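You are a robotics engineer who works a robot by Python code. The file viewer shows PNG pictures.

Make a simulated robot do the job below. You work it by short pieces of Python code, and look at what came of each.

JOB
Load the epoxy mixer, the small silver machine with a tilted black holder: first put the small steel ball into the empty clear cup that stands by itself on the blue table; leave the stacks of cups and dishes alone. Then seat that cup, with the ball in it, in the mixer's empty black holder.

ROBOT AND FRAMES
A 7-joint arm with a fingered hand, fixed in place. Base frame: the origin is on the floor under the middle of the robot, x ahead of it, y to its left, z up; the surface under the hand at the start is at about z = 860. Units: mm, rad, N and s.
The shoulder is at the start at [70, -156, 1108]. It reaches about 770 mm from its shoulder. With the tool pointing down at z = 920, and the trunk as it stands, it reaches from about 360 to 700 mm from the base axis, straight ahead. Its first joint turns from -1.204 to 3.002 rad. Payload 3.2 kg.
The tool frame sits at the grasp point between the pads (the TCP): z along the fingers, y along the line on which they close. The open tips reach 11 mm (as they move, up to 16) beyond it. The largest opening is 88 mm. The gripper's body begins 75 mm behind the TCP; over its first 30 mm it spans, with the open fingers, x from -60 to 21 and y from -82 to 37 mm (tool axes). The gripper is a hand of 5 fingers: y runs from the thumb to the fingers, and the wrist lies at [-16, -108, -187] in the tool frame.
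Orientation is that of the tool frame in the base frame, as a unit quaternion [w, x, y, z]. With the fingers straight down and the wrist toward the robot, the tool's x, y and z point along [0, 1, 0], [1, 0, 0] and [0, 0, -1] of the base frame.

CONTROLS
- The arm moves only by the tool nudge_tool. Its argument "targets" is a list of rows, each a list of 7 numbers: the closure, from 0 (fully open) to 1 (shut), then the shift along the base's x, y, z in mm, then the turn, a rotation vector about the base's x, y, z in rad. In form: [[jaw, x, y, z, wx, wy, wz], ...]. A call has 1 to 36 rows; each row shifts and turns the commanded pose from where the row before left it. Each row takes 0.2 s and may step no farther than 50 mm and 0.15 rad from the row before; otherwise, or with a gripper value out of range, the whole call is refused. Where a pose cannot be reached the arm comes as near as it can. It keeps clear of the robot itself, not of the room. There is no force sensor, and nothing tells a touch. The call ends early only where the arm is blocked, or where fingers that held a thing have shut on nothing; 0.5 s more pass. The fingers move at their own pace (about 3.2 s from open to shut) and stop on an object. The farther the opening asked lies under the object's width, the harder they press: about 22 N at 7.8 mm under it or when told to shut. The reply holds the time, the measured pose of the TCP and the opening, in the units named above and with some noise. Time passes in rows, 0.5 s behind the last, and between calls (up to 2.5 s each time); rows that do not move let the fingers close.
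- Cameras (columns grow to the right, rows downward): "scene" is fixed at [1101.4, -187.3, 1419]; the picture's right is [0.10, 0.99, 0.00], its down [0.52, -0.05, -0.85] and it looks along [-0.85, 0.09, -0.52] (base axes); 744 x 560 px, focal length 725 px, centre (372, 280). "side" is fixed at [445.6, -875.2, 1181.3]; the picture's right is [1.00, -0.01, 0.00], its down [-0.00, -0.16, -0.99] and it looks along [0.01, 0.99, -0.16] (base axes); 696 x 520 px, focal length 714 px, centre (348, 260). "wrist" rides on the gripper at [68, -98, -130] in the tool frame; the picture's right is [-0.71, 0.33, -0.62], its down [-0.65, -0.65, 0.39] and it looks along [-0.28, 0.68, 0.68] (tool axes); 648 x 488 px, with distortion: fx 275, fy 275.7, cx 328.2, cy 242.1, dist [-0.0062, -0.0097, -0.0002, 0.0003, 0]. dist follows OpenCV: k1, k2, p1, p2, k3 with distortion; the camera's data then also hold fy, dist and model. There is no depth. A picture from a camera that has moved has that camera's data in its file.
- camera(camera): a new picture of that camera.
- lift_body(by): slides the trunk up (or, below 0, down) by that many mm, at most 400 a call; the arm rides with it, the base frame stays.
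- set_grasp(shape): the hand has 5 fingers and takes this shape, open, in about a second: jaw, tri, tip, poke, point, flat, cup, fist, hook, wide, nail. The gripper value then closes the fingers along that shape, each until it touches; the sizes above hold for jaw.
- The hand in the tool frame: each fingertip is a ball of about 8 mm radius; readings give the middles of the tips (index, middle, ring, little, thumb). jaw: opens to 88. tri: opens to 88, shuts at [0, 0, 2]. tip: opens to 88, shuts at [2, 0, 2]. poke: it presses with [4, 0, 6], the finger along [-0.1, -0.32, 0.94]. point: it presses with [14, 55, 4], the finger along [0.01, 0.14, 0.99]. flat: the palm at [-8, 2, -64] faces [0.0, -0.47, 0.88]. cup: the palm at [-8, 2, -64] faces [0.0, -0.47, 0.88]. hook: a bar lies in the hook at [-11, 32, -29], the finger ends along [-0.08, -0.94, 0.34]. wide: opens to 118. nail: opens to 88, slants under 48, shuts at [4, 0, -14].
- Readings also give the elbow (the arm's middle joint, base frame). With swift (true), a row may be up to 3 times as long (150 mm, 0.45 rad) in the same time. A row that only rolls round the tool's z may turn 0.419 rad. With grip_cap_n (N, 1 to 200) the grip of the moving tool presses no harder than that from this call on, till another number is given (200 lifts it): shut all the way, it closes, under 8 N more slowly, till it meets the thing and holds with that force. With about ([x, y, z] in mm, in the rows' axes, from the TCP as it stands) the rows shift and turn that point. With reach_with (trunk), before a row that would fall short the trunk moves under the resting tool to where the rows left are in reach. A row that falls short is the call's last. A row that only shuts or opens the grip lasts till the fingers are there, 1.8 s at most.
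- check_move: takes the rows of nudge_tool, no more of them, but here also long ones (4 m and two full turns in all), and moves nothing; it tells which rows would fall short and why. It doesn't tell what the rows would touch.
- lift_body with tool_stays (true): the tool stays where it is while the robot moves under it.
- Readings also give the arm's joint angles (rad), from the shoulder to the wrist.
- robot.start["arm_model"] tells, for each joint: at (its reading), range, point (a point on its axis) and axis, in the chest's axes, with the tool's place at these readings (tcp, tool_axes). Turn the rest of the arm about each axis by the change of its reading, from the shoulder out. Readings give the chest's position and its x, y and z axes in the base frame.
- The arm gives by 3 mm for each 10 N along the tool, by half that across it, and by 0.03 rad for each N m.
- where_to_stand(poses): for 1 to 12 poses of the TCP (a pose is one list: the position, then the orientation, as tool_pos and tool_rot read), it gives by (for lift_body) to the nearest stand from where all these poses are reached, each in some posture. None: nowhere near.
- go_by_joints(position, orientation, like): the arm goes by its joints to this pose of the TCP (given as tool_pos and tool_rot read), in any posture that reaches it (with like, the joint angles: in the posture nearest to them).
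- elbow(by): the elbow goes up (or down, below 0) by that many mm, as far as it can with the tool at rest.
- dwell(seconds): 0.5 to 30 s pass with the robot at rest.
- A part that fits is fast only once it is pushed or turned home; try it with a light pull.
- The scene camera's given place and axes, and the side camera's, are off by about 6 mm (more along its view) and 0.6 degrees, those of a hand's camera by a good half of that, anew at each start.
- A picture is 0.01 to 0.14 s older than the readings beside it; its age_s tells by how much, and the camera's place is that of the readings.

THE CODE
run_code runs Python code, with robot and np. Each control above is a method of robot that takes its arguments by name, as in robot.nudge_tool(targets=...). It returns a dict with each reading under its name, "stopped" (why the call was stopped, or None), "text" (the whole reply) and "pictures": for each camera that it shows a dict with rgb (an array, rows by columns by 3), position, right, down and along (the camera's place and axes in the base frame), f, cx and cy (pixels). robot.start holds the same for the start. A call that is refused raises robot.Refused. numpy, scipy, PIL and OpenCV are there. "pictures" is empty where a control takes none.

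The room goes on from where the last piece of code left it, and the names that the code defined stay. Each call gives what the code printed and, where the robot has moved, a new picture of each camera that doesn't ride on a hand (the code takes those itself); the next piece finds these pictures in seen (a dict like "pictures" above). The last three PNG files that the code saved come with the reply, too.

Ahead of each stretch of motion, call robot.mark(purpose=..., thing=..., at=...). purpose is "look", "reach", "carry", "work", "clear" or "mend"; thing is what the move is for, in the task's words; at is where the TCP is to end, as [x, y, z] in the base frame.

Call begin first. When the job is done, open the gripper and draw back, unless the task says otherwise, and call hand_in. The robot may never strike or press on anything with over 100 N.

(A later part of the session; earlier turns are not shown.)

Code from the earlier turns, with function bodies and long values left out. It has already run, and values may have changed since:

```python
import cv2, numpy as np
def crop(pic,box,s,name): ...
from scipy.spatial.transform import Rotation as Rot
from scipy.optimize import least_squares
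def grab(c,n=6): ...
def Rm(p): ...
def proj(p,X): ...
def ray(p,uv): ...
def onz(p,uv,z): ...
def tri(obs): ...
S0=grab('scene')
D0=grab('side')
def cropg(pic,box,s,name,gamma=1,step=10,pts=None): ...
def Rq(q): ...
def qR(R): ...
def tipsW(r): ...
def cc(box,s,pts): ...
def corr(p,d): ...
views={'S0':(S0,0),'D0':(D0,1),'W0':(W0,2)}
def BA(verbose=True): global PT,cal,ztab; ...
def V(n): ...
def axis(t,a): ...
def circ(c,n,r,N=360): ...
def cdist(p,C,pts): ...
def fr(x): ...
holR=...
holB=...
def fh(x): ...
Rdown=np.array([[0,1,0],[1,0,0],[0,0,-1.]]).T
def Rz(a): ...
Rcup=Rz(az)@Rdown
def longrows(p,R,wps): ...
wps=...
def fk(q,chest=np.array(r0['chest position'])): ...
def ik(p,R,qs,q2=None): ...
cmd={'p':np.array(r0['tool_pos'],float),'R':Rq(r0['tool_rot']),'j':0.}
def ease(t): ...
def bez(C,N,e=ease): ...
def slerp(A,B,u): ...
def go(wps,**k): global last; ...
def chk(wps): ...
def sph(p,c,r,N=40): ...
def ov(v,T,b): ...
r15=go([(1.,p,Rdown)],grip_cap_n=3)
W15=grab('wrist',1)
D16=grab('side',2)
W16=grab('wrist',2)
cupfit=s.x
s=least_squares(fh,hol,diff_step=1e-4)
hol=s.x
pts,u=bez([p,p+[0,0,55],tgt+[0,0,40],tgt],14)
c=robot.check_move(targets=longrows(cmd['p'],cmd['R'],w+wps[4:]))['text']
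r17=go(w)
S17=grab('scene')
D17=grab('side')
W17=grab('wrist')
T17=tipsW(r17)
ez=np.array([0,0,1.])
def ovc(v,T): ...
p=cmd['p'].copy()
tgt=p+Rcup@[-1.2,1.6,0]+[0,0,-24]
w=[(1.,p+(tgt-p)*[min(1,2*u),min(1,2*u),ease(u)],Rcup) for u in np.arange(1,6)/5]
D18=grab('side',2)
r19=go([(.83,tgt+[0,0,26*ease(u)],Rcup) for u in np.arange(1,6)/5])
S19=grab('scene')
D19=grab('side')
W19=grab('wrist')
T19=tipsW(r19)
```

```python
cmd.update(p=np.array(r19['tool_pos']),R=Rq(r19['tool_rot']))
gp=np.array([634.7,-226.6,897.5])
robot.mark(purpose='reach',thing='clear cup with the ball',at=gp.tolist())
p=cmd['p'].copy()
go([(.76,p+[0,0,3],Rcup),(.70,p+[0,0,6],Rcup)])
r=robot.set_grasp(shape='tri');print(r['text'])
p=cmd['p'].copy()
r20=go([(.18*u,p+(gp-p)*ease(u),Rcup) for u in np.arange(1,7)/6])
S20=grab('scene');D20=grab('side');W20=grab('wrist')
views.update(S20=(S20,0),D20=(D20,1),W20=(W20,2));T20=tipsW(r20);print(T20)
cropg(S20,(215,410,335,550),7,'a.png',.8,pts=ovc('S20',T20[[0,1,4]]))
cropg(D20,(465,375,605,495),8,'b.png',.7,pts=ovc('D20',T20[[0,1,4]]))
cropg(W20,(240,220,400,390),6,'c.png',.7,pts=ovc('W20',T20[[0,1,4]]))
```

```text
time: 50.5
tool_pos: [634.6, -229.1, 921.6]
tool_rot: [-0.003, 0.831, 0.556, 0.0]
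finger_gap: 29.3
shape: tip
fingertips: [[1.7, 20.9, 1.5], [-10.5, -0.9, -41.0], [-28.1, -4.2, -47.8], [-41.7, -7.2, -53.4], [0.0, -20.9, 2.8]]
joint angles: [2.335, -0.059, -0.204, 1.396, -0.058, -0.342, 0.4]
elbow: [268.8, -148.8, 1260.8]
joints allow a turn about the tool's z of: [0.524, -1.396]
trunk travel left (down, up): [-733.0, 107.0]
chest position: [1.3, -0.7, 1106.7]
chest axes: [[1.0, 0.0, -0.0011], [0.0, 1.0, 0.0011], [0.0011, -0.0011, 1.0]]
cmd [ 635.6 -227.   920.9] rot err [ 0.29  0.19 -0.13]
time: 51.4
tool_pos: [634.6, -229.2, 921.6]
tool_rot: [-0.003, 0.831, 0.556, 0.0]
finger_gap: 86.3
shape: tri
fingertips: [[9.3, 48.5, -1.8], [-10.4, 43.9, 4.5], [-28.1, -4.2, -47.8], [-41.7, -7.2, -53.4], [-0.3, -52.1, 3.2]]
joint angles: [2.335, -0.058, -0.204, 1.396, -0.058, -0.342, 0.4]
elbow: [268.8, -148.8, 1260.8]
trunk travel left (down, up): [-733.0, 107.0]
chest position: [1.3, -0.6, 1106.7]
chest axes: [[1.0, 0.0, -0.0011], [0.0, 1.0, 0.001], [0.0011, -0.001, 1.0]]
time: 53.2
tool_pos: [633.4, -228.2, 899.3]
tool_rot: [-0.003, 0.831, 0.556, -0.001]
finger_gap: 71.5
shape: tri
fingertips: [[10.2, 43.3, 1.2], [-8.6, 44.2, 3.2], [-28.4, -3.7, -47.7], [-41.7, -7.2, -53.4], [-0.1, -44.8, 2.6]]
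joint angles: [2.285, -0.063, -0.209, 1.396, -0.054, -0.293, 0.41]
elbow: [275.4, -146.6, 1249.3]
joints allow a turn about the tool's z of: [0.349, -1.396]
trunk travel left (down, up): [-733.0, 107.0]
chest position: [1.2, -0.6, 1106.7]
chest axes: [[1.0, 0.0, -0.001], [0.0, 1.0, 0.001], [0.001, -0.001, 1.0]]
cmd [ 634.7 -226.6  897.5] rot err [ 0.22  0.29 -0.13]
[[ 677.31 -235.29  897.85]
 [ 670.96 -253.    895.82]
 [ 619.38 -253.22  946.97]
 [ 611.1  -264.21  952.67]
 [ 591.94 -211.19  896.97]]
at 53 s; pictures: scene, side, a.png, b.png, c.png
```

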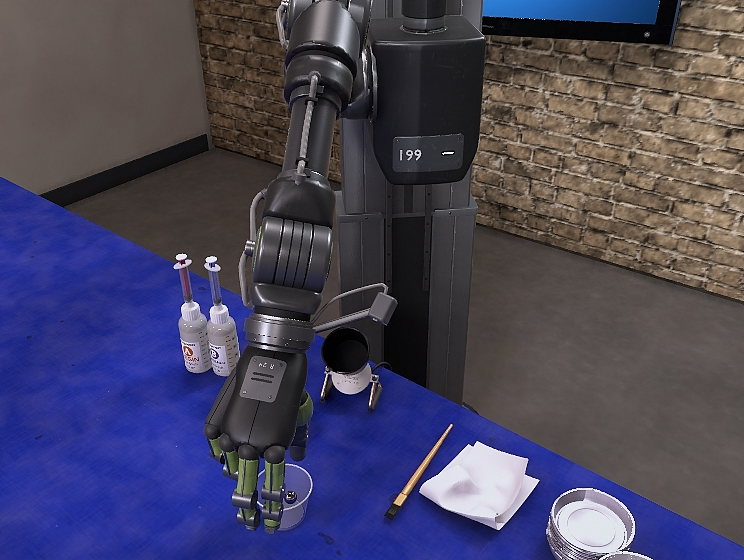

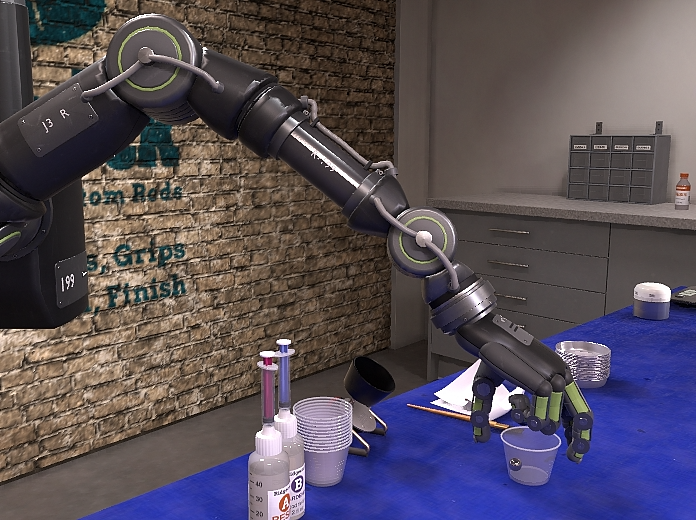

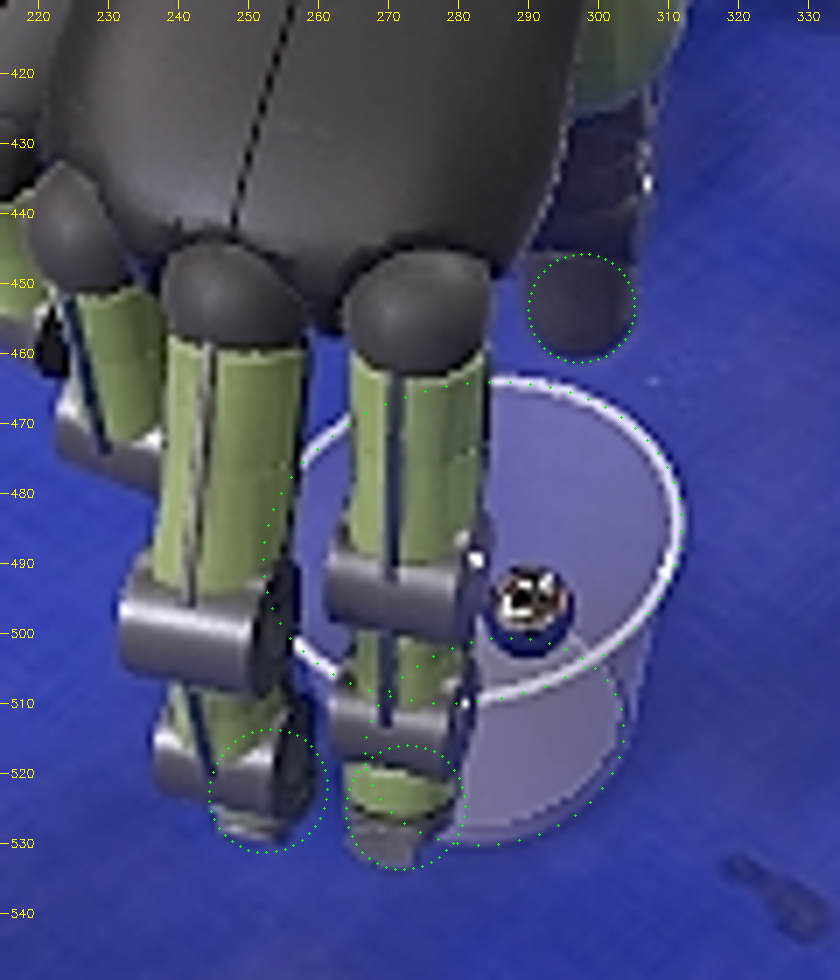

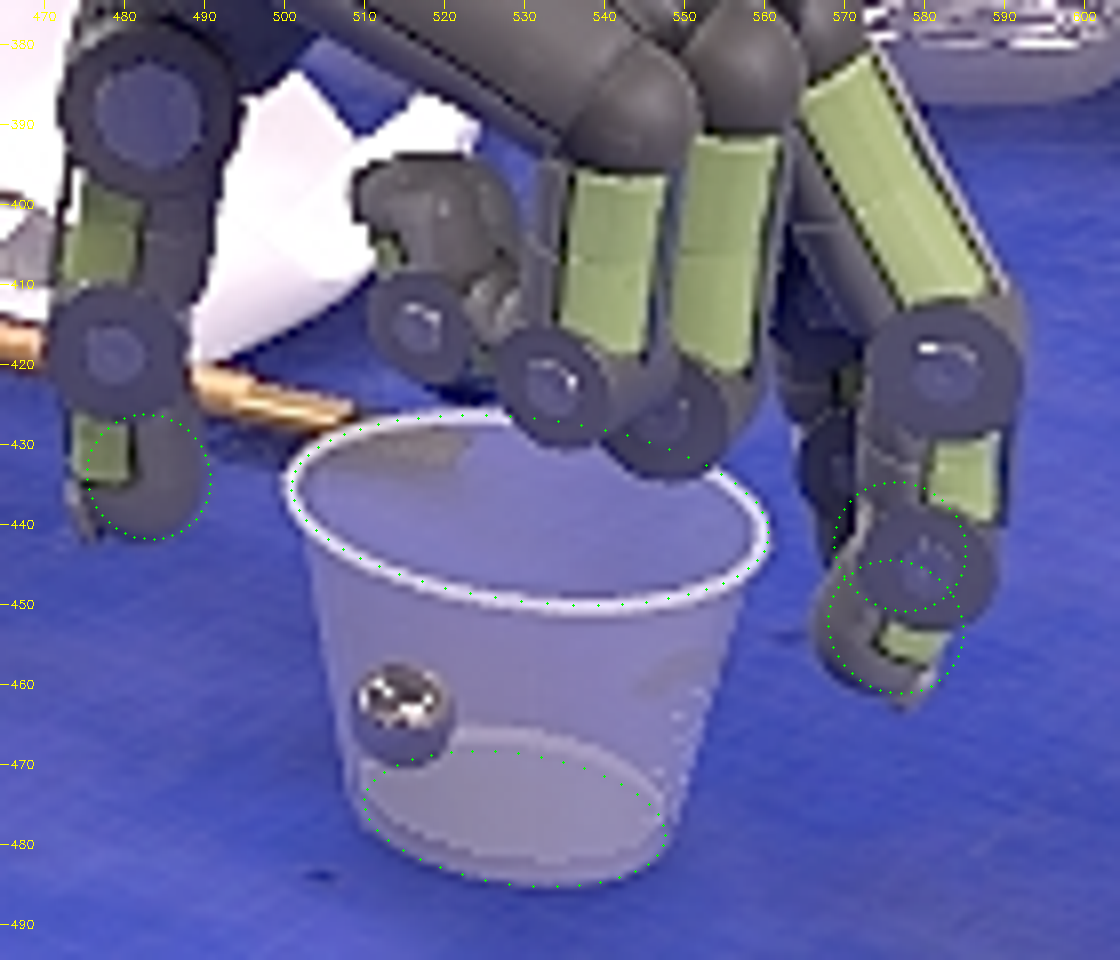

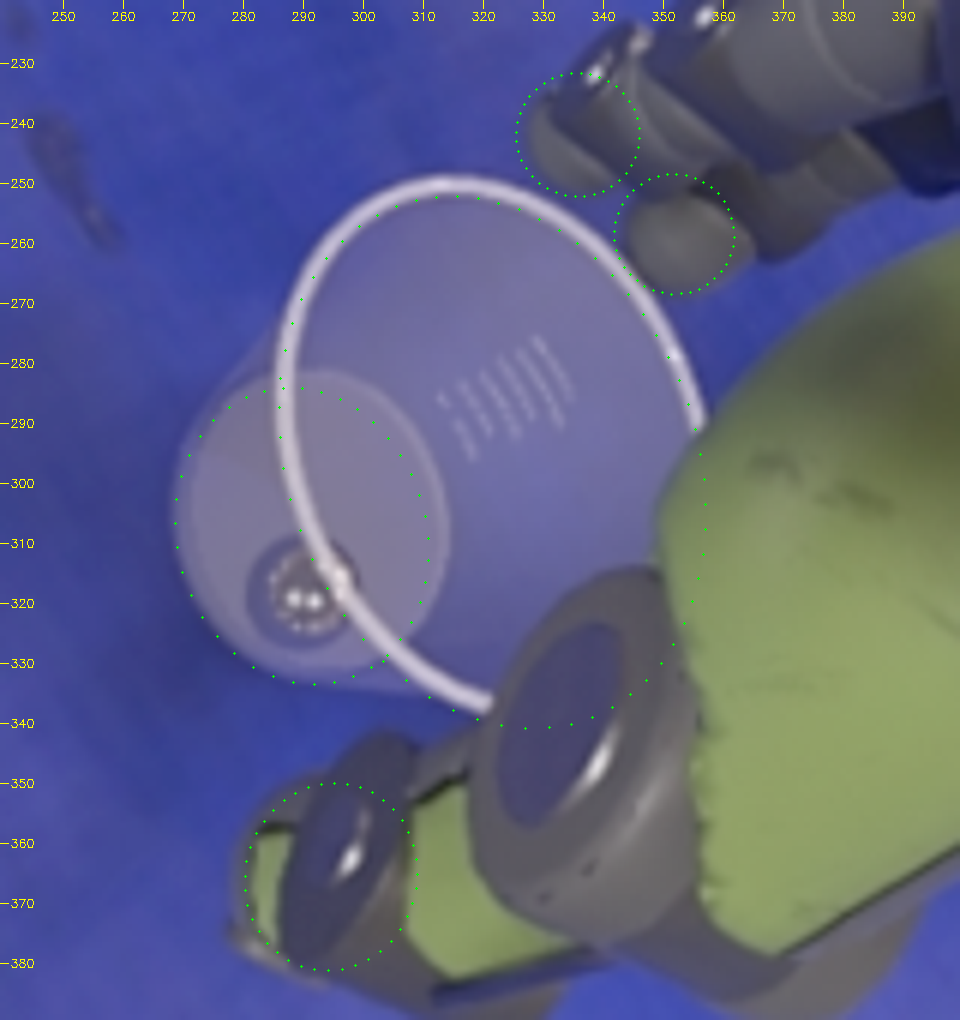

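```python
p=cmd['p'].copy();tgt=p+[2.2,2.0,-2.8]
r21=go([(.23,p+(tgt-p)*.5,Rcup),(.27,tgt,Rcup),(.30,tgt,Rcup),(1.,tgt,Rcup),(1.,tgt,Rcup)],grip_cap_n=4)
S21=grab('scene');D21=grab('side');W21=grab('wrist')
views.update(S21=(S21,0),D21=(D21,1),W21=(W21,2));T21=tipsW(r21);print(T21)
cropg(S21,(215,410,335,550),7,'a.png',.8,pts=ovc('S21',T21[[0,1,4]]))
cropg(D21,(465,375,605,495),8,'b.png',.7,pts=ovc('D21',T21[[0,1,4]]))
cropg(W21,(240,220,400,390),6,'c.png',.7,pts=ovc('W21',T21[[0,1,4]]))
```

```text
time: 58.3
tool_pos: [635.6, -227.3, 896.4]
tool_rot: [-0.002, 0.831, 0.556, 0.0]
finger_gap: 50.2
shape: tri
fingertips: [[9.2, 32.2, 2.9], [-8.7, 32.0, 4.0], [-28.4, -3.7, -47.7], [-41.7, -7.2, -53.4], [0.1, -34.8, 2.4]]
joint angles: [2.269, -0.065, -0.209, 1.382, -0.052, -0.293, 0.415]
elbow: [276.7, -146.2, 1244.5]
joints allow a turn about the tool's z of: [1.047, -1.396]
trunk travel left (down, up): [-733.0, 107.0]
chest position: [1.4, -0.6, 1106.7]
chest axes: [[1.0, 0.0, -0.0011], [0.0, 1.0, 0.001], [0.0011, -0.001, 1.0]]
cmd [ 636.9 -224.6  894.7] rot err [ 0.19  0.13 -0.13]
[[ 668.87 -231.07  893.41]
 [ 661.85 -247.54  892.27]
 [ 621.45 -252.3   944.05]
 [ 613.15 -263.28  949.73]
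 [ 603.47 -213.92  894.12]]
at 58 s; pictures: scene, side, a.png, b.png, c.png
```

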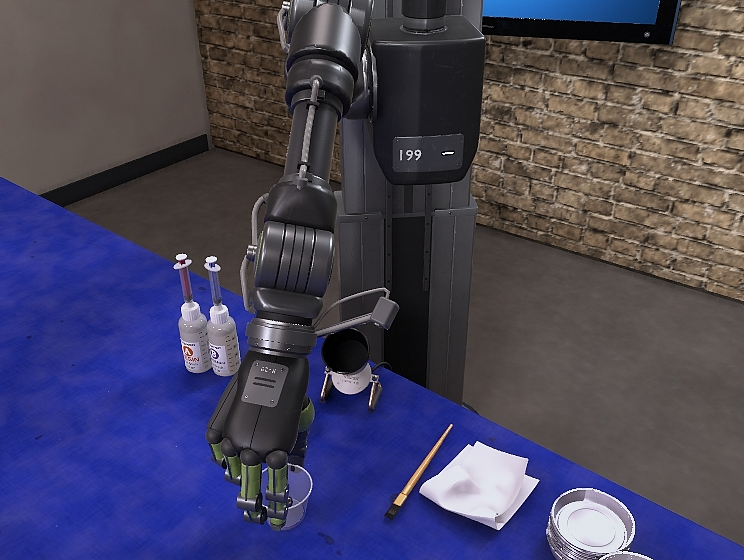

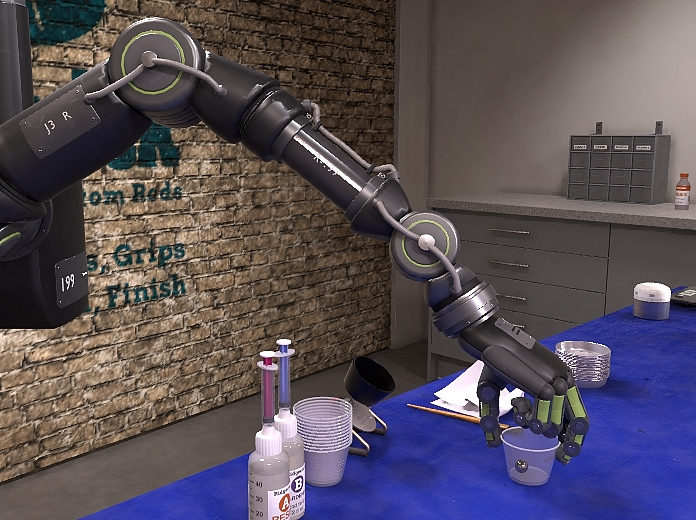

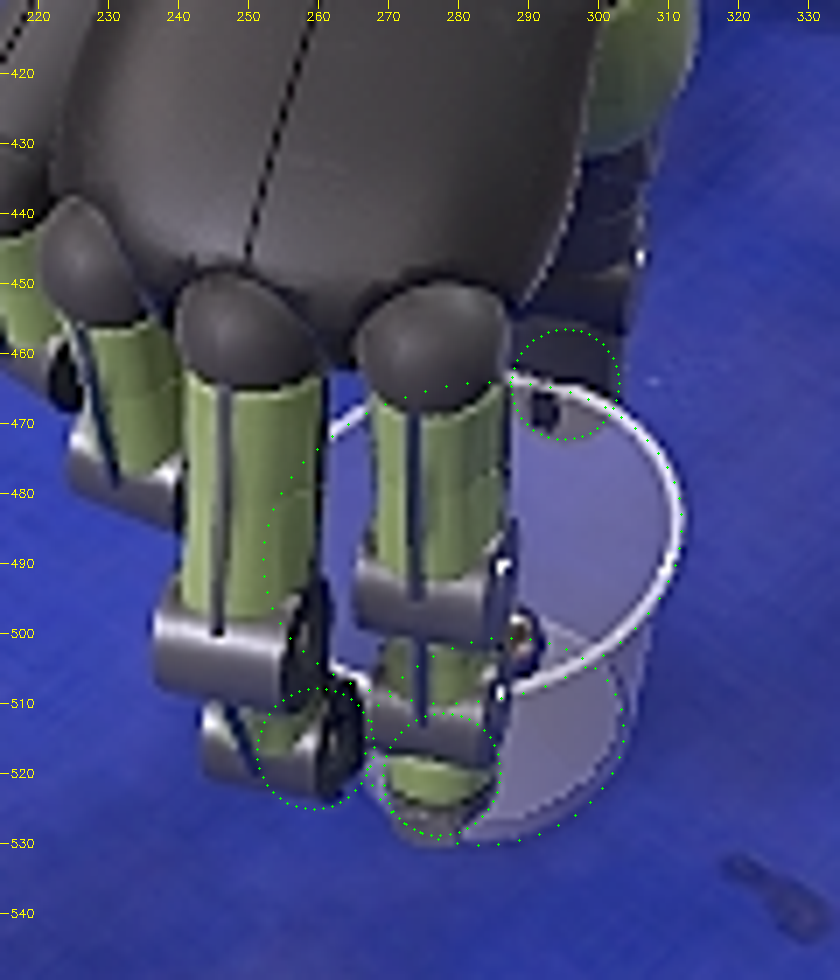

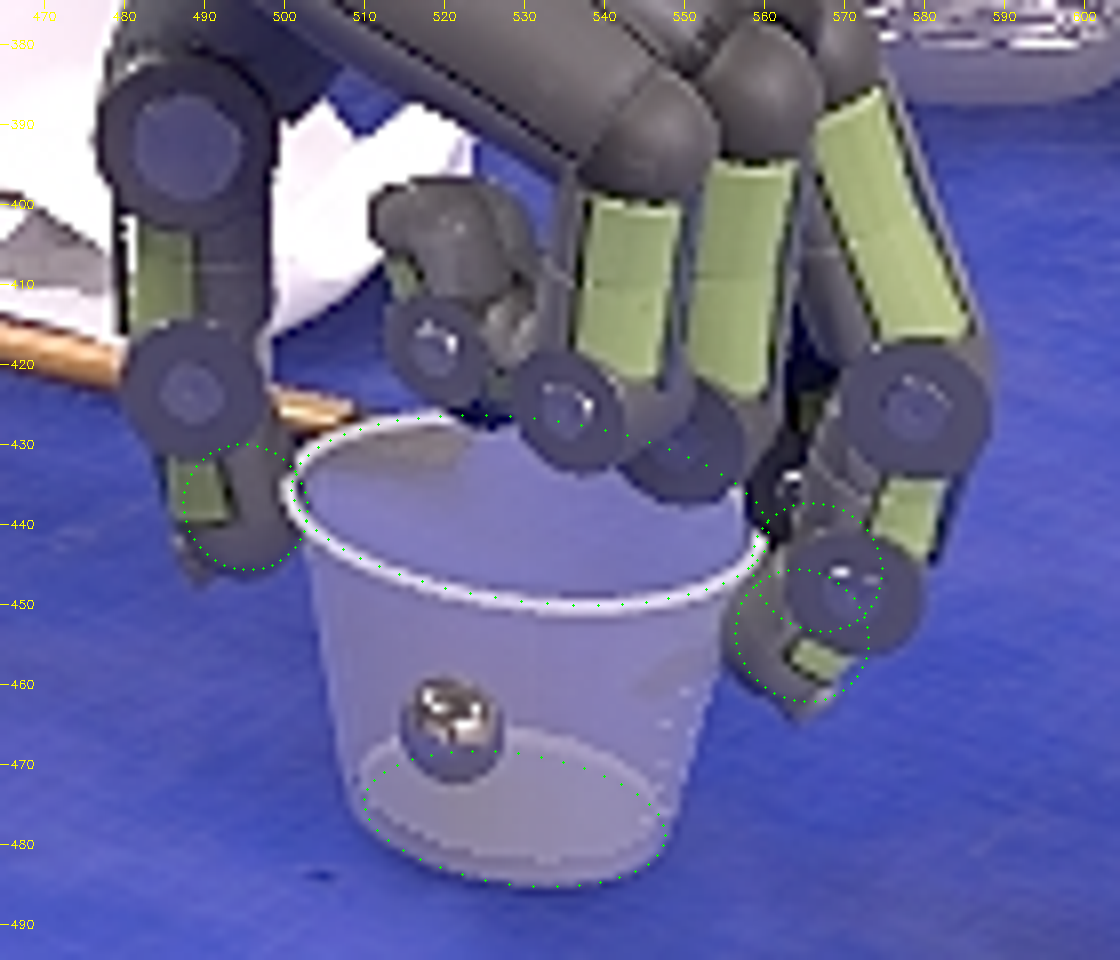

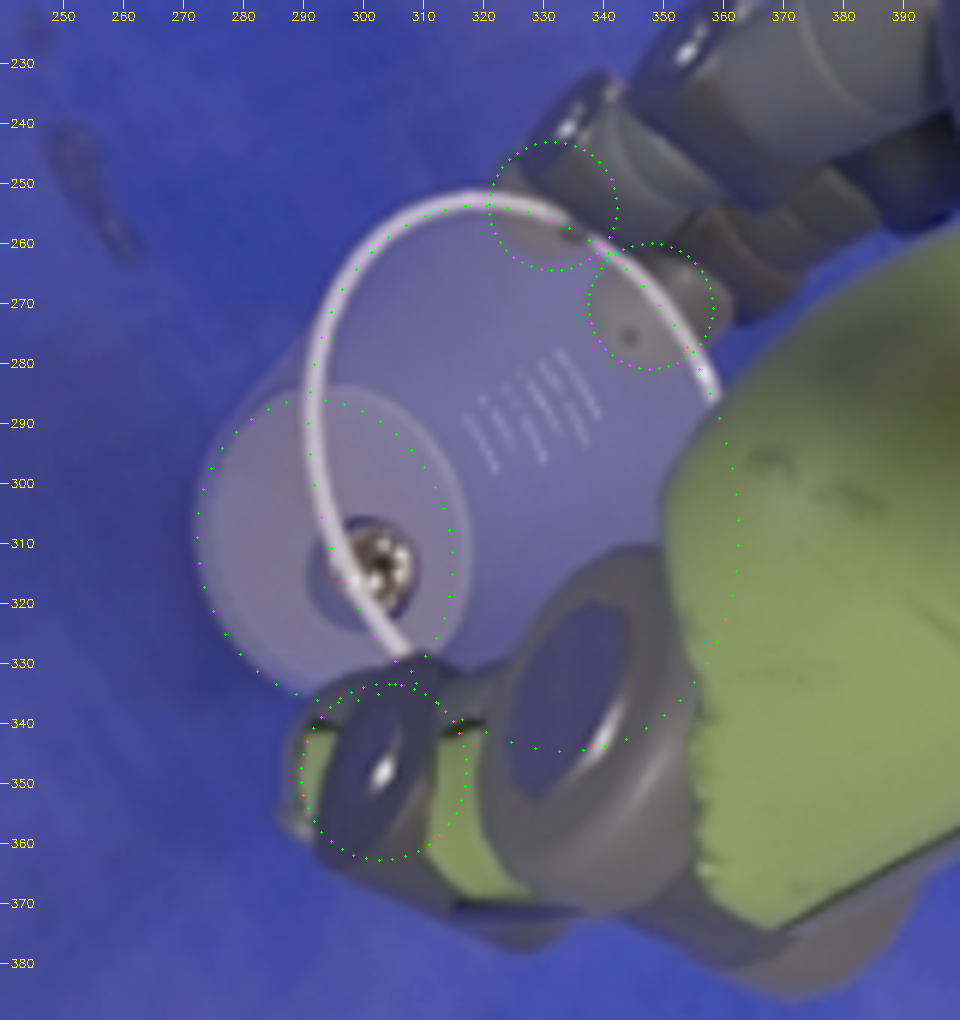

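```python
n=axis(hol[3],np.radians(-22.1)); Rt=Rot.from_rotvec(np.cross(ez,n)/np.linalg.norm(np.cross(ez,n))*hol[3]).as_matrix(); Rins=Rt@Rcup
off=np.array([-1.2,-2.1,1.4]); cb=np.array([.4,-1.6,36.5])
pre=hol[:3]+n*12-Rins@cb-off;p=cmd['p'].copy()
pts,u=bez([p,p+[0,0,70],pre+n*60,pre],18)
w=[(1.,q,slerp(Rcup,Rins,ease(np.clip((a-.08)/.85,0,1)))) for q,a in zip(pts,u)]
lip=circ(hol[:3],n,26,90)
for j,q,R in w:
    C=circ(q+off+R@cb,R[:,2],18,60);print(q,np.linalg.norm(C[:,None]-lip[None],axis=2).min().round(1),C[:,2].min().round(1))
rows=np.array(longrows(cmd['p'],cmd['R'],w));print(np.linalg.norm(rows[:,4:],axis=1).max())
c=robot.check_move(targets=longrows(cmd['p'],cmd['R'],w+[(1.,pre-n*40,Rins),(1.,pre+n*70,Rins)]))['text'];print(c)
assert c.startswith('every')
robot.mark(purpose='carry',thing='clear cup with the ball',at=(pre+off-n*38.5).tolist())
r22=go(w)
S22=grab('scene');D22=grab('side');W22=grab('wrist')
views.update(S22=(S22,0),D22=(D22,1),W22=(W22,2));T22=tipsW(r22);print(T22)
def ovh(v,r):
    R=Rq(r['tool_rot']);t=np.array(r['tool_pos'])
    return np.concatenate([proj(V(v),circ(hol[:3],n,hol[5],50)),proj(V(v),circ(t+R@cb,R[:,2],17.9,40)),proj(V(v),circ(t+R@(cb-[0,0,39.5]),R[:,2],28,60))])
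cropg(S22,(290,280,400,420),7,'a.png',.6,pts=ovh('S22',r22))
cropg(D22,(325,290,455,440),8,'b.png',.6,pts=ovh('D22',r22))
cropg(W22,(220,230,380,380),7,'c.png',.6,pts=ovh('W22',r22))
```

```text
[ 636.88 -224.59  896.44] 140.6 861.3
[ 636.64 -224.46  901.39] 138.2 866.3
[ 635.68 -223.95  909.08] 134.0 874.0
[ 633.47 -222.77  918.93] 127.9 883.7
[ 629.53 -220.68  930.26] 119.4 894.7
[ 623.63 -217.55  942.32] 108.7 906.1
[ 615.76 -213.41  954.38] 96.3 917.4
[ 606.1  -208.35  965.81] 83.2 928.0
[ 594.96 -202.56  976.03] 71.1 937.7
[ 582.7  -196.25  984.53] 61.5 945.9
[ 569.79 -189.69  990.8 ] 55.4 952.3
[ 556.78 -183.17  994.36] 51.2 956.1
[ 544.43 -177.12  994.86] 44.3 956.9
[ 533.7  -172.    992.37] 35.4 954.6
[ 525.44 -168.21  987.84] 26.8 950.2
[ 519.94 -165.8   982.94] 20.1 945.3
[ 516.88 -164.51  979.26] 15.9 941.6
[ 515.9  -164.11  977.88] 14.4 940.2
0.09261264781499932
every row is in reach
fingertips at the last pose, as now bent (base frame): [[579.0, -182.0, 1014.0], [572.0, -199.0, 1014.0], [566.0, -217.0, 1075.0], [562.0, -230.0, 1082.0], [526.0, -170.0, 1054.0]]
time: 62.2
tool_pos: [515.3, -166.5, 980.0]
tool_rot: [-0.261, 0.79, 0.527, -0.175]
finger_gap: 47.7
shape: tri
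fingertips: [[10.7, 29.8, 2.8], [-8.7, 29.6, 2.4], [-28.6, -2.9, -52.9], [-41.3, -5.5, -58.0], [0.2, -31.2, 1.7]]
joint angles: [2.491, 0.028, -0.073, 1.325, 0.019, -1.159, 0.309]
elbow: [241.7, -164.9, 1288.9]
joints allow a turn about the tool's z of: [1.222, -1.571]
trunk travel left (down, up): [-733.0, 107.0]
chest position: [1.2, -0.6, 1106.7]
chest axes: [[1.0, 0.0, -0.001], [0.0, 1.0, 0.001], [0.001, -0.001, 1.0]]
cmd [ 515.9  -164.11  977.88] rot err [ 0.04 -0.01 -0.3 ]
[[ 539.94 -165.18  959.96]
 [ 532.57 -183.12  960.43]
 [ 531.34 -204.07 1024.23]
 [ 527.35 -216.15 1029.89]
 [ 491.32 -156.3   997.25]]
at 62 s; pictures: scene, side, a.png, b.png, c.png
```

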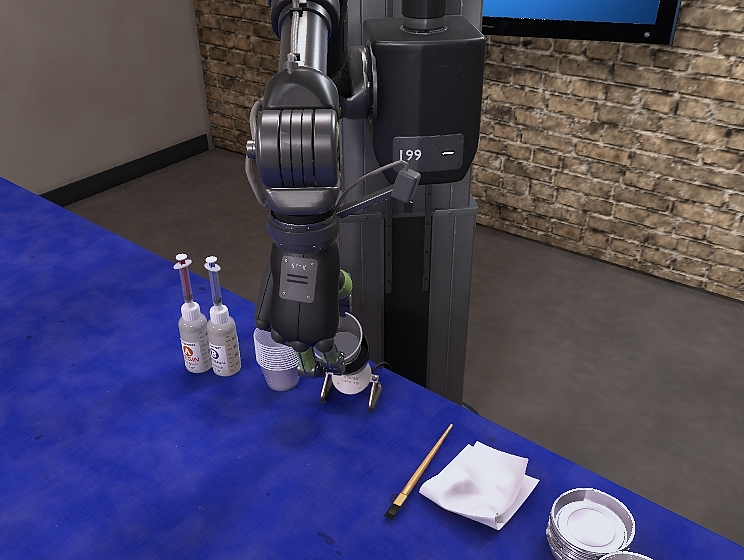

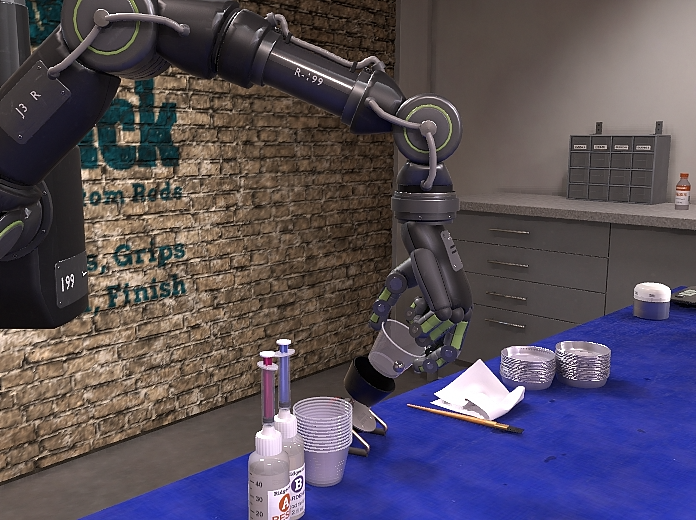

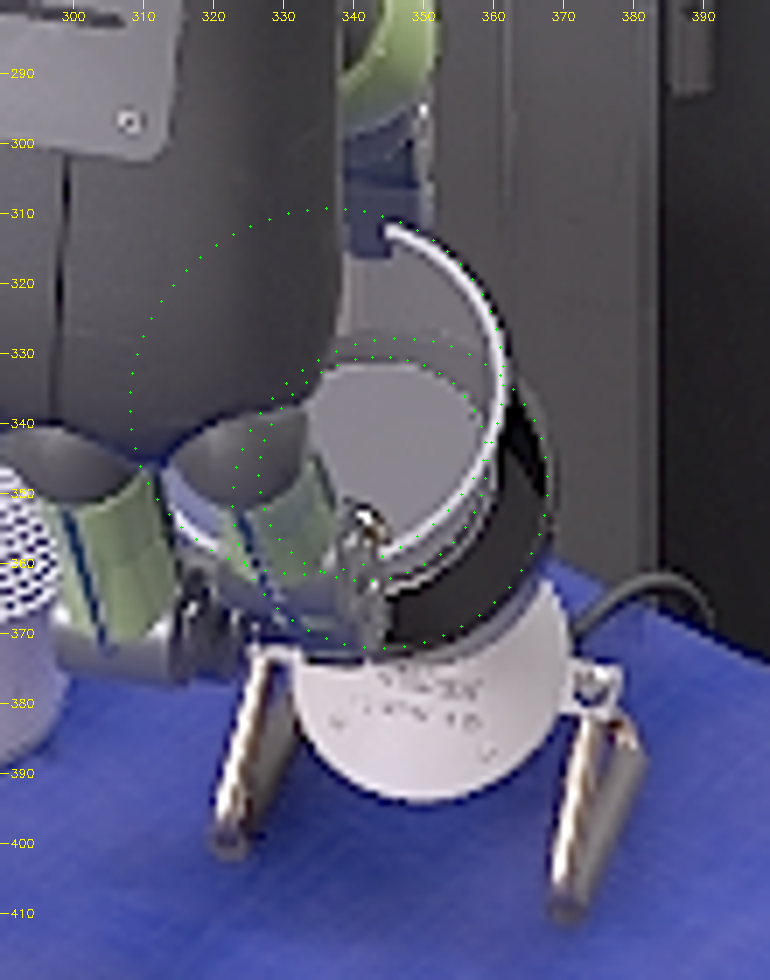

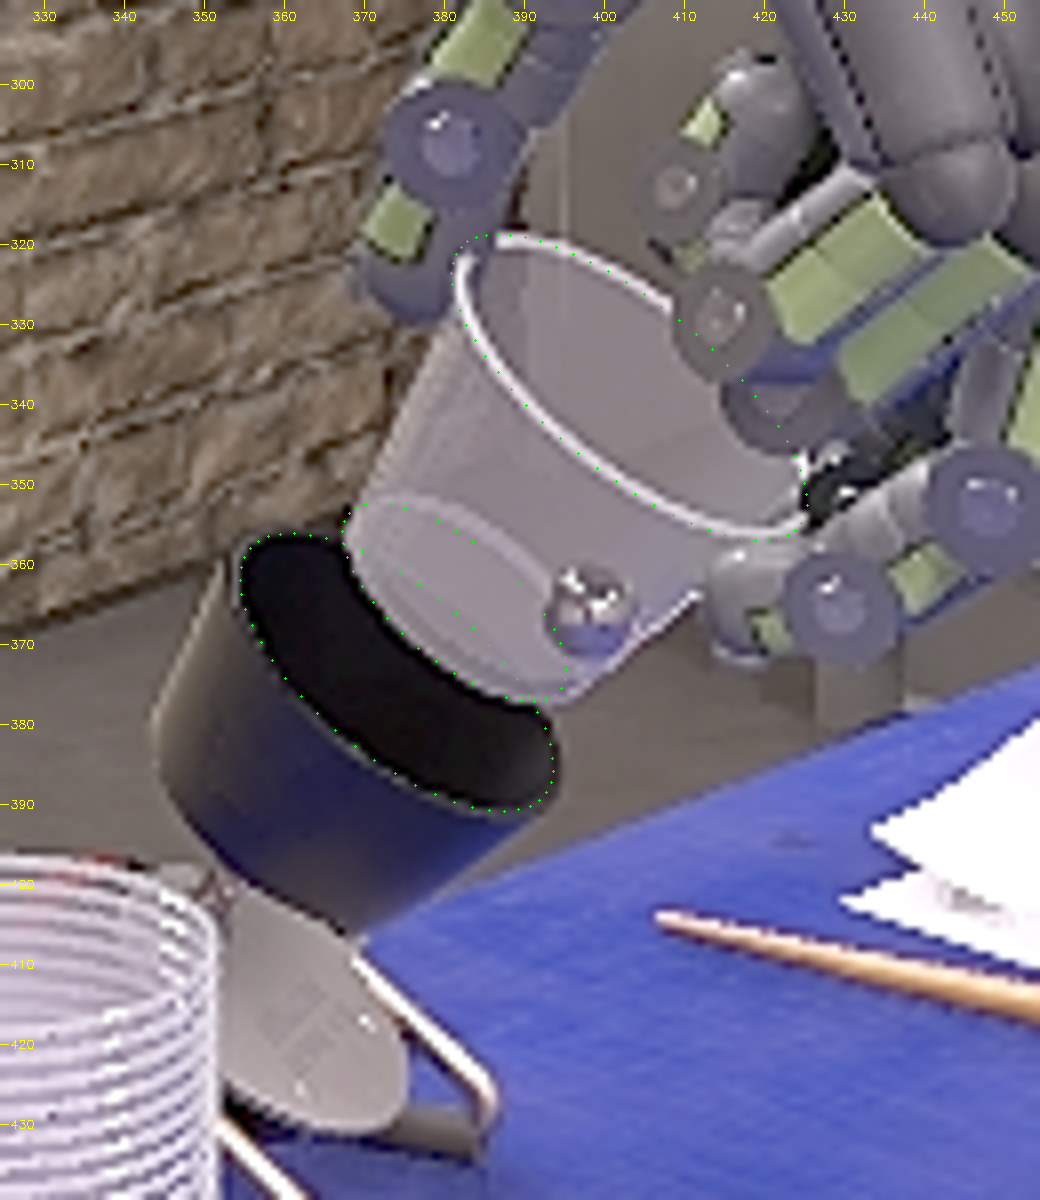

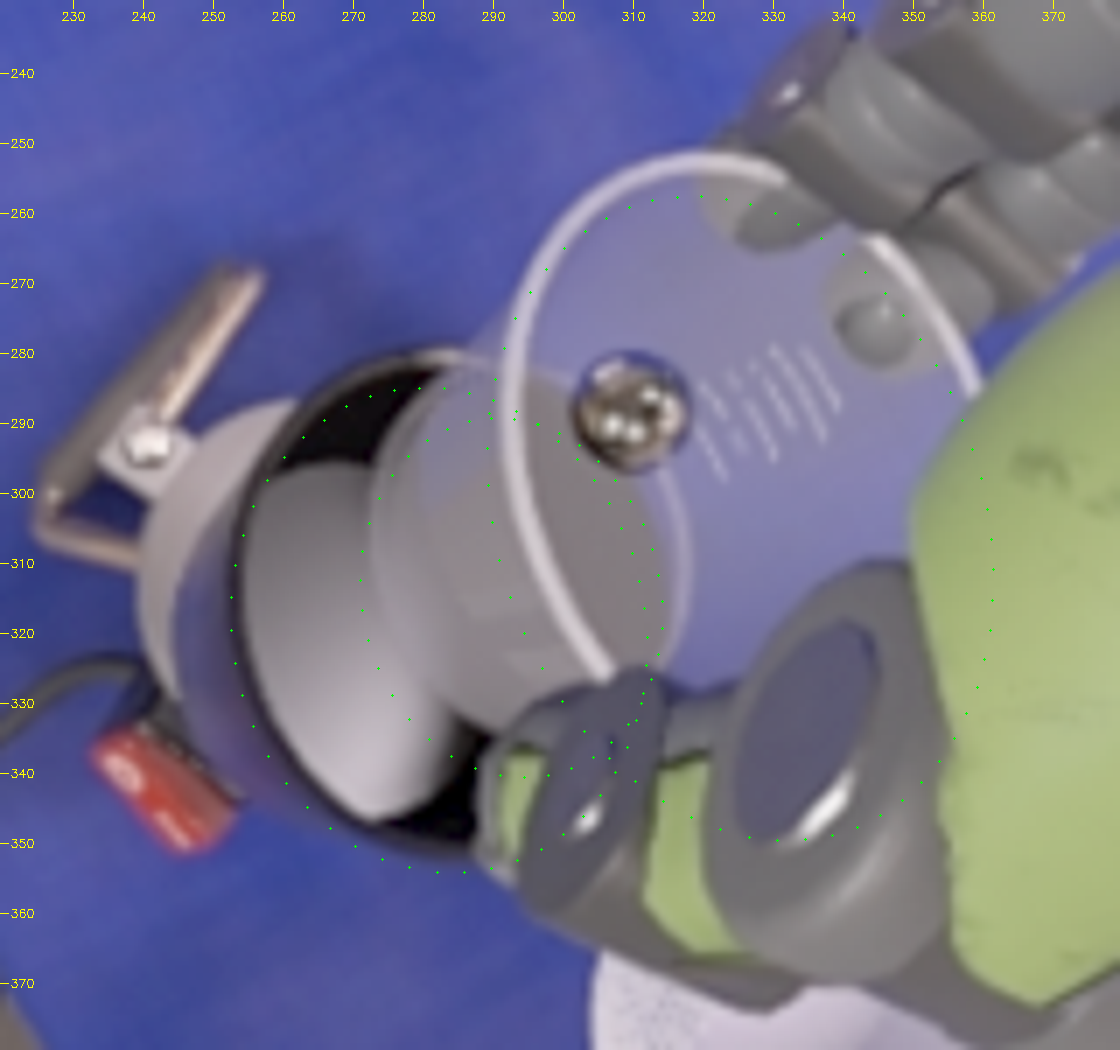

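```python
cr={'S22':cc((290,280),7,[(390,231),(430,248),(470,288),(493,340),(498,390),(487,450),(460,500),(420,538),(390,553),(205,543),(180,520)]),
'D22':cc((325,290),8,[(461,285),(472,330),(500,378),(545,428),(600,470),(660,506),(720,530),(765,534),(795,522),(505,240),(550,245),(610,269),(660,300)]),
'W22':cc((220,230),7,[(775,176),(705,160),(640,175),(585,215),(540,280),(517,350),(512,430),(523,510),(555,595),(600,668),(885,250),(935,305),(972,385)])}
cbm={'D22':cc((325,290),8,[(345,545),(365,590),(400,632),(445,668),(490,693),(530,704)]),'S22':cc((290,280),7,[(492,490),(470,540),(430,578),(392,595)]),
'W22':cc((220,230),7,[(415,398),(385,450),(371,520),(380,600),(410,665),(455,715)])}
hw=cc((220,230),7,[(440,362),(385,370),(330,402),(285,455),(255,520),(243,600),(253,680),(290,755),(340,805),(400,840),(460,853)])
hf=cc((220,230),7,[(290,468),(325,462),(365,465),(385,820),(420,797),(445,760)])
def fj(x):
    nh=axis(x[3],x[4]); nc=axis(x[11],x[12]); VV={v:V(v) for v in('S0','D0','W0','S22','D22','W22')}
    VV['W22']=dict(VV['W22'],position=VV['W22']['position']+x[13:16])
    r=[cdist(VV[v],circ(x[:3],nh,x[5]),holR[v]) for v in holR]+[cdist(VV['S0'],circ(x[:3]-nh*x[6],nh,x[7]),holB['S0'])]
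    r+=[cdist(VV['W22'],circ(x[:3],nh,x[5]),hw),cdist(VV['W22'],circ(x[:3]-nh*x[6],nh,x[7]),hf)]
    r+=[cdist(VV[v],circ(x[8:11],nc,x[16]),cr[v]) for v in cr]+[cdist(VV[v],circ(x[8:11]-nc*x[17],nc,x[18]),cbm[v]) for v in cbm]
    return np.concatenate(r+[x[13:16]/8])
s=least_squares(fj,np.r_[hol,hol[:3]+n*52,hol[3:5],.1,.1,.1,28,39.5,18],diff_step=1e-4);x=s.x
nh=axis(x[3],x[4]); nc=axis(x[11],x[12])
print(x,np.degrees(x[[3,4,11,12]]),s.fun.std(),abs(s.fun).max())
print('rim in holder frame',(x[8:11]-x[:3])@Rins,'bottom',(x[8:11]-nc*x[17]-x[:3])@Rins,'axes',nh@Rins,nc@Rins)
jf=x
```

```text
[ 486.77 -154.46  941.39    0.63   -0.41   25.08   26.79   20.24  516.81
 -166.19  982.98    0.62   -0.42   -2.98    0.11   -0.53   27.23   39.36
   18.58] [ 35.9  -23.28  35.62 -24.27] 0.38601510847583337 1.7140288834965807
rim in holder frame [  0.44   1.07 -52.61] bottom [  1.31   1.77 -13.27] axes [-0.01 -0.01 -1.  ] [-0.02 -0.02 -1.  ]
at 62 s; pictures: none, as the robot has not moved
```

```python
p=cmd['p'].copy()
w=[(1.,p+Rins@np.array([-.8*min(1,2*u),-1.2*min(1,2*u),39.7*s_]),Rins) for u,s_ in zip(np.arange(1,11)/10,[.05,.17,.34,.52,.68,.80,.89,.95,.985,1])]
robot.mark(purpose='carry',thing='clear cup with the ball',at=(w[-1][1]+off).tolist())
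r23=go(w)
S23=grab('scene');D23=grab('side');W23=grab('wrist')
views.update(S23=(S23,0),D23=(D23,1),W23=(W23,2));T23=tipsW(r23);print(T23)
cropg(S23,(290,280,400,420),7,'a.png',.6,pts=ovh('S23',r23))
cropg(D23,(325,310,455,460),8,'b.png',.6,pts=ovh('D23',r23))
cropg(W23,(220,230,380,380),7,'c.png',.6)
```

```text
time: 65.3
tool_pos: [492.4, -158.3, 948.0]
tool_rot: [-0.261, 0.79, 0.527, -0.175]
finger_gap: 47.7
shape: tri
fingertips: [[10.7, 29.8, 2.8], [-9.4, 29.2, 3.0], [-28.6, -2.9, -52.9], [-41.3, -5.5, -58.0], [0.9, -32.4, 2.0]]
joint angles: [2.534, 0.012, -0.063, 1.504, 0.024, -1.021, 0.321]
elbow: [237.1, -159.8, 1295.2]
joints allow a turn about the tool's z of: [1.396, -1.92]
trunk travel left (down, up): [-733.0, 107.0]
chest position: [1.1, -0.6, 1106.7]
chest axes: [[1.0, 0.0, -0.0009], [0.0, 1.0, 0.001], [0.0009, -0.001, 1.0]]
cmd [ 492.76 -155.57  946.74] rot err [ 0.04 -0.01 -0.3 ]
[[ 517.04 -156.98  927.96]
 [ 508.77 -175.31  928.19]
 [ 508.44 -195.87  992.23]
 [ 504.45 -207.95  997.89]
 [ 467.64 -147.01  965.72]]
at 65 s; pictures: scene, side, a.png, b.png, c.png
```

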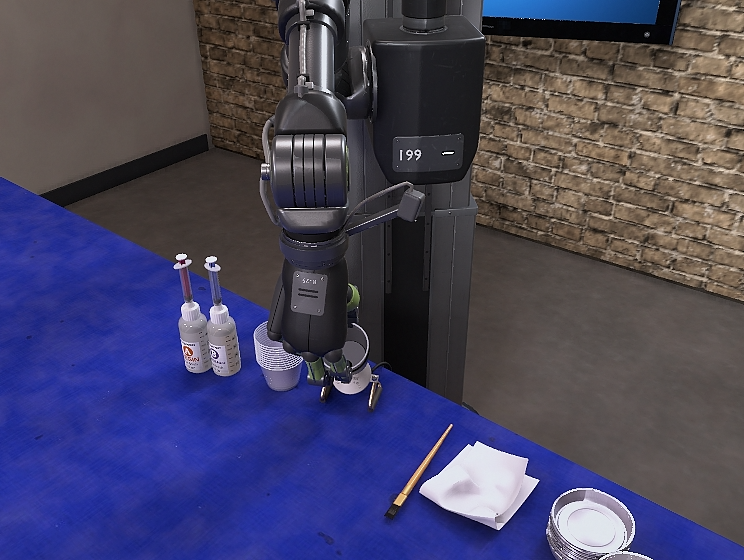

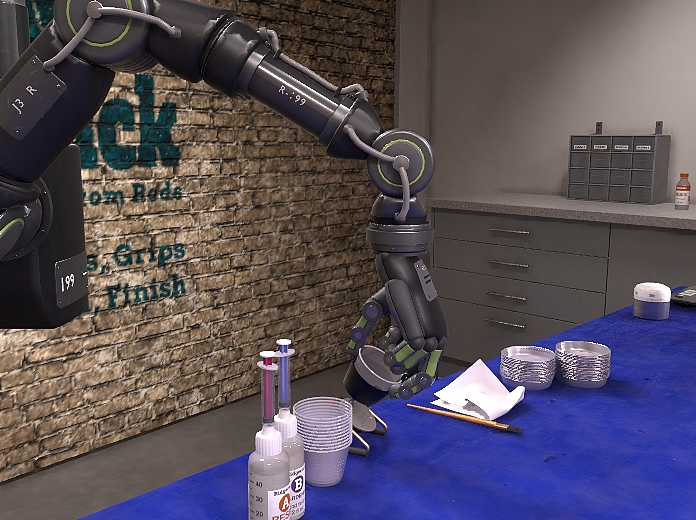

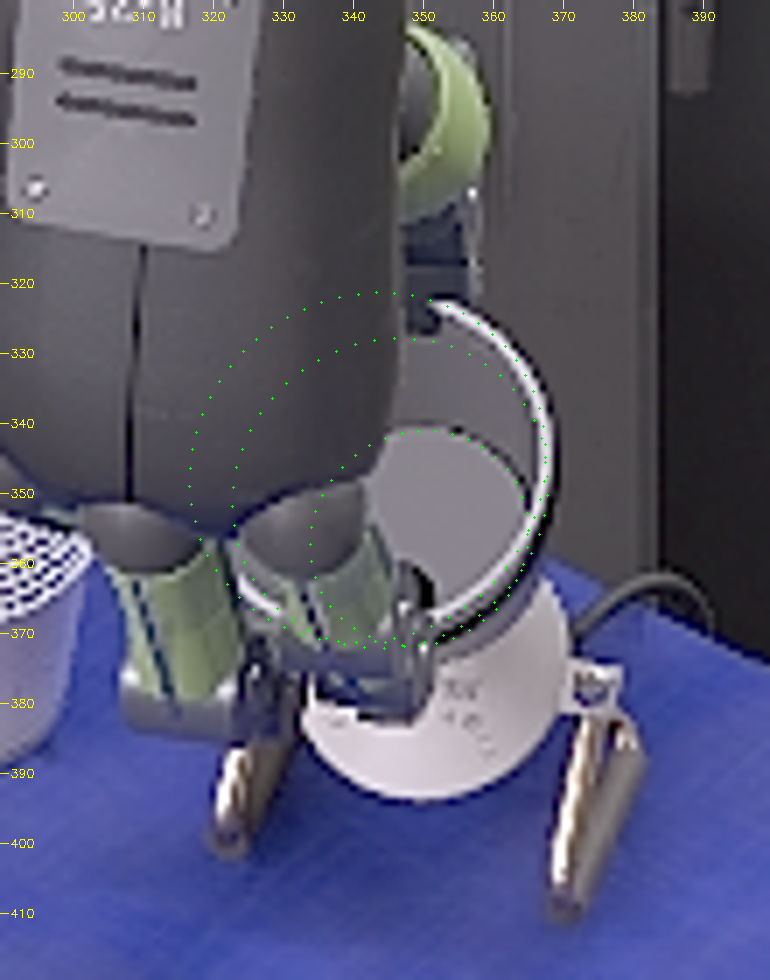

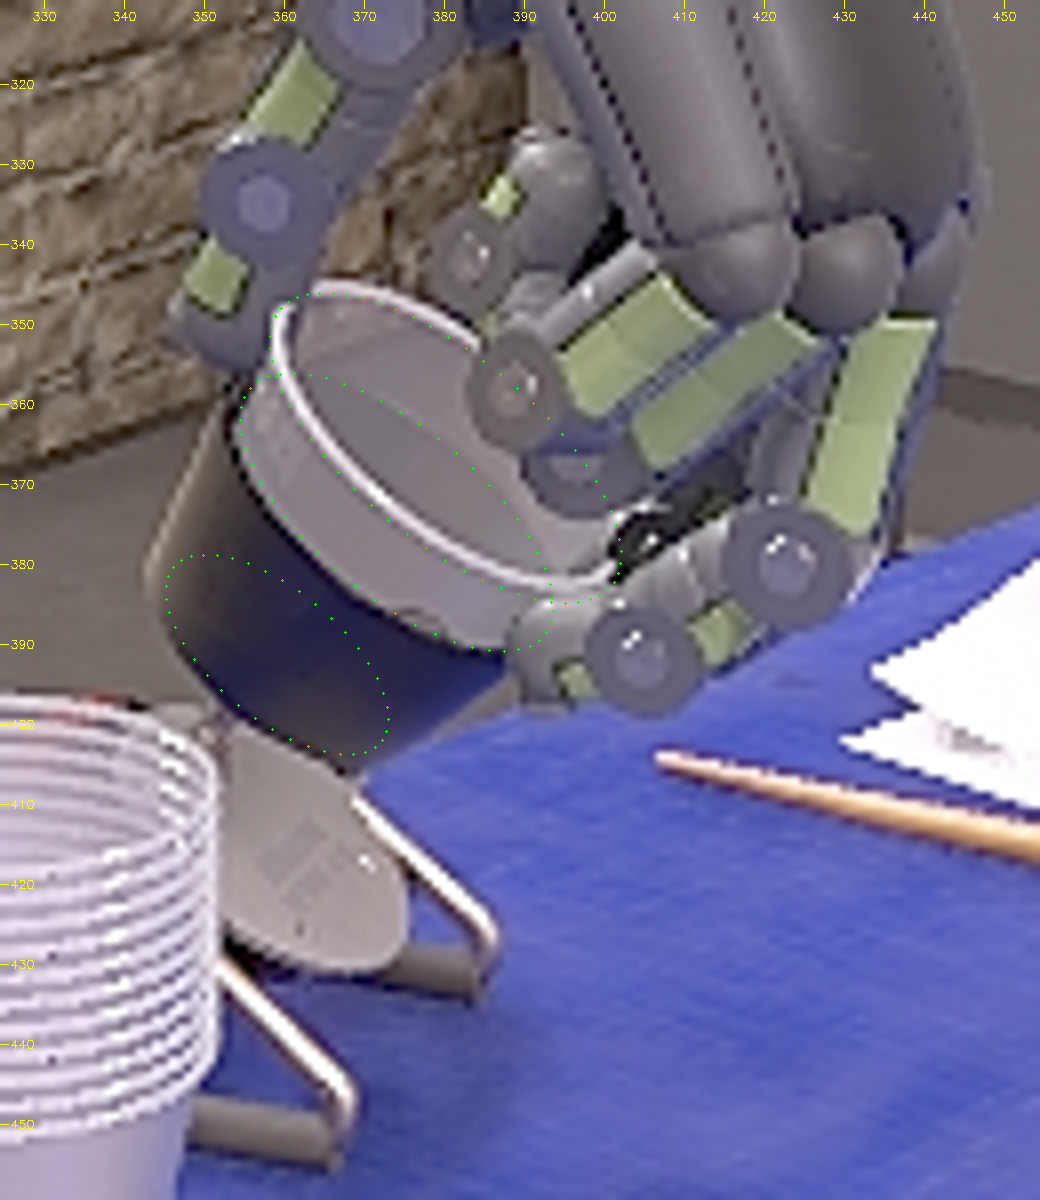

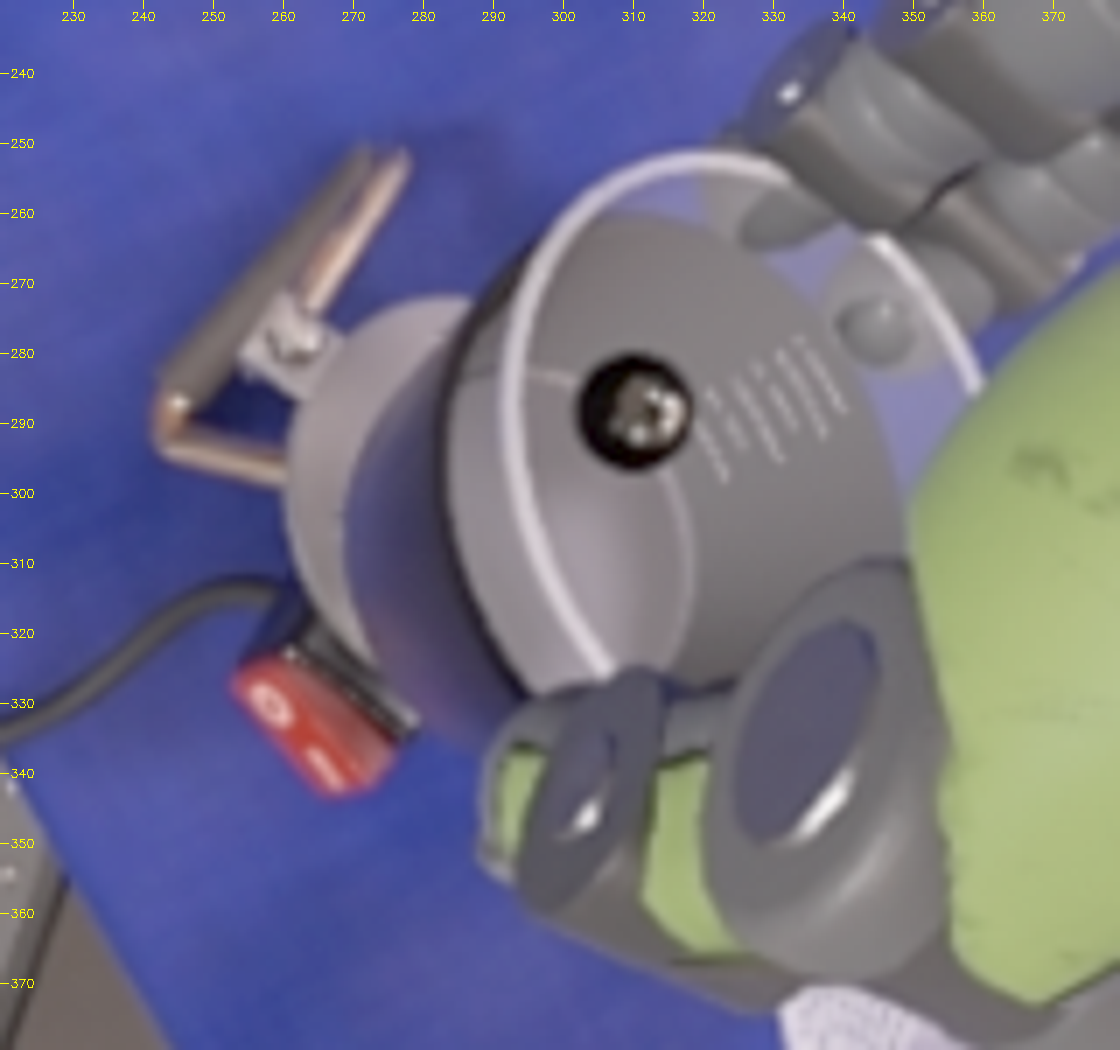

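```python
def shift(a,b,box):
    A=cv2.cvtColor(a['rgb'],cv2.COLOR_RGB2GRAY).astype(np.float32);B=cv2.cvtColor(b['rgb'],cv2.COLOR_RGB2GRAY).astype(np.float32)
    M=np.array([[1,0,box[0]],[0,1,box[1]]],np.float32)
    c,M=cv2.findTransformECC(A[box[1]:box[3],box[0]:box[2]],B,M,cv2.MOTION_TRANSLATION,(3,100,1e-5),None,1);return round(c,2),M[:,2]-box[:2]
for nm,box in(('holder',(338,368,351,395)),('plate',(354,408,378,435)),('foot1',(352,435,373,460)),('foot2',(376,415,392,438))): print(nm,shift(D0,D22,box),shift(D0,D23,box))
print('scene',shift(S0,S23,(362,372,386,415)))
cr2={'S23':cc((290,280),7,[(435,305),(480,325),(520,365),(542,420),(545,470),(530,530),(500,578),(460,608),(430,620),(245,585)]),
'D23':cc((325,310),8,[(280,335),(292,380),(320,427),(365,477),(420,520),(480,556),(540,578),(585,582),(610,571),(325,288),(370,293),(430,318),(470,342)])}
def fitrim(cr,x0):
    s=least_squares(lambda x:np.concatenate([cdist(V(v),circ(x[:3],axis(x[3],x[4]),27.4),cr[v]) for v in cr]),x0,diff_step=1e-4)
    print('rim rel. mouth',(s.x[:3]-jf[:3])@Rins,np.degrees(s.x[3:5]),s.fun.std());return s.x
rim23=fitrim(cr2,np.r_[hol[:3]+n*13,hol[3:5]])
```

```text
holder (1.0, array([-0.02, -0.03])) (0.95, array([-0.33, -0.28]))
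plate (0.99, array([0.03, 0.02])) (0.97, array([0.05, 0.02]))
foot1 (1.0, array([0.01, 0.02])) (0.99, array([-0.06, -0.03]))
foot2 (1.0, array([0.  , 0.02])) (0.98, array([ 0.14, -0.08]))
scene (0.98, array([-0.14, -0.13]))
rim rel. mouth [  0.15  -0.3  -13.76] [ 34.91 -21.68] 0.23787819345756128
at 65 s; pictures: none, as the robot has not moved
```

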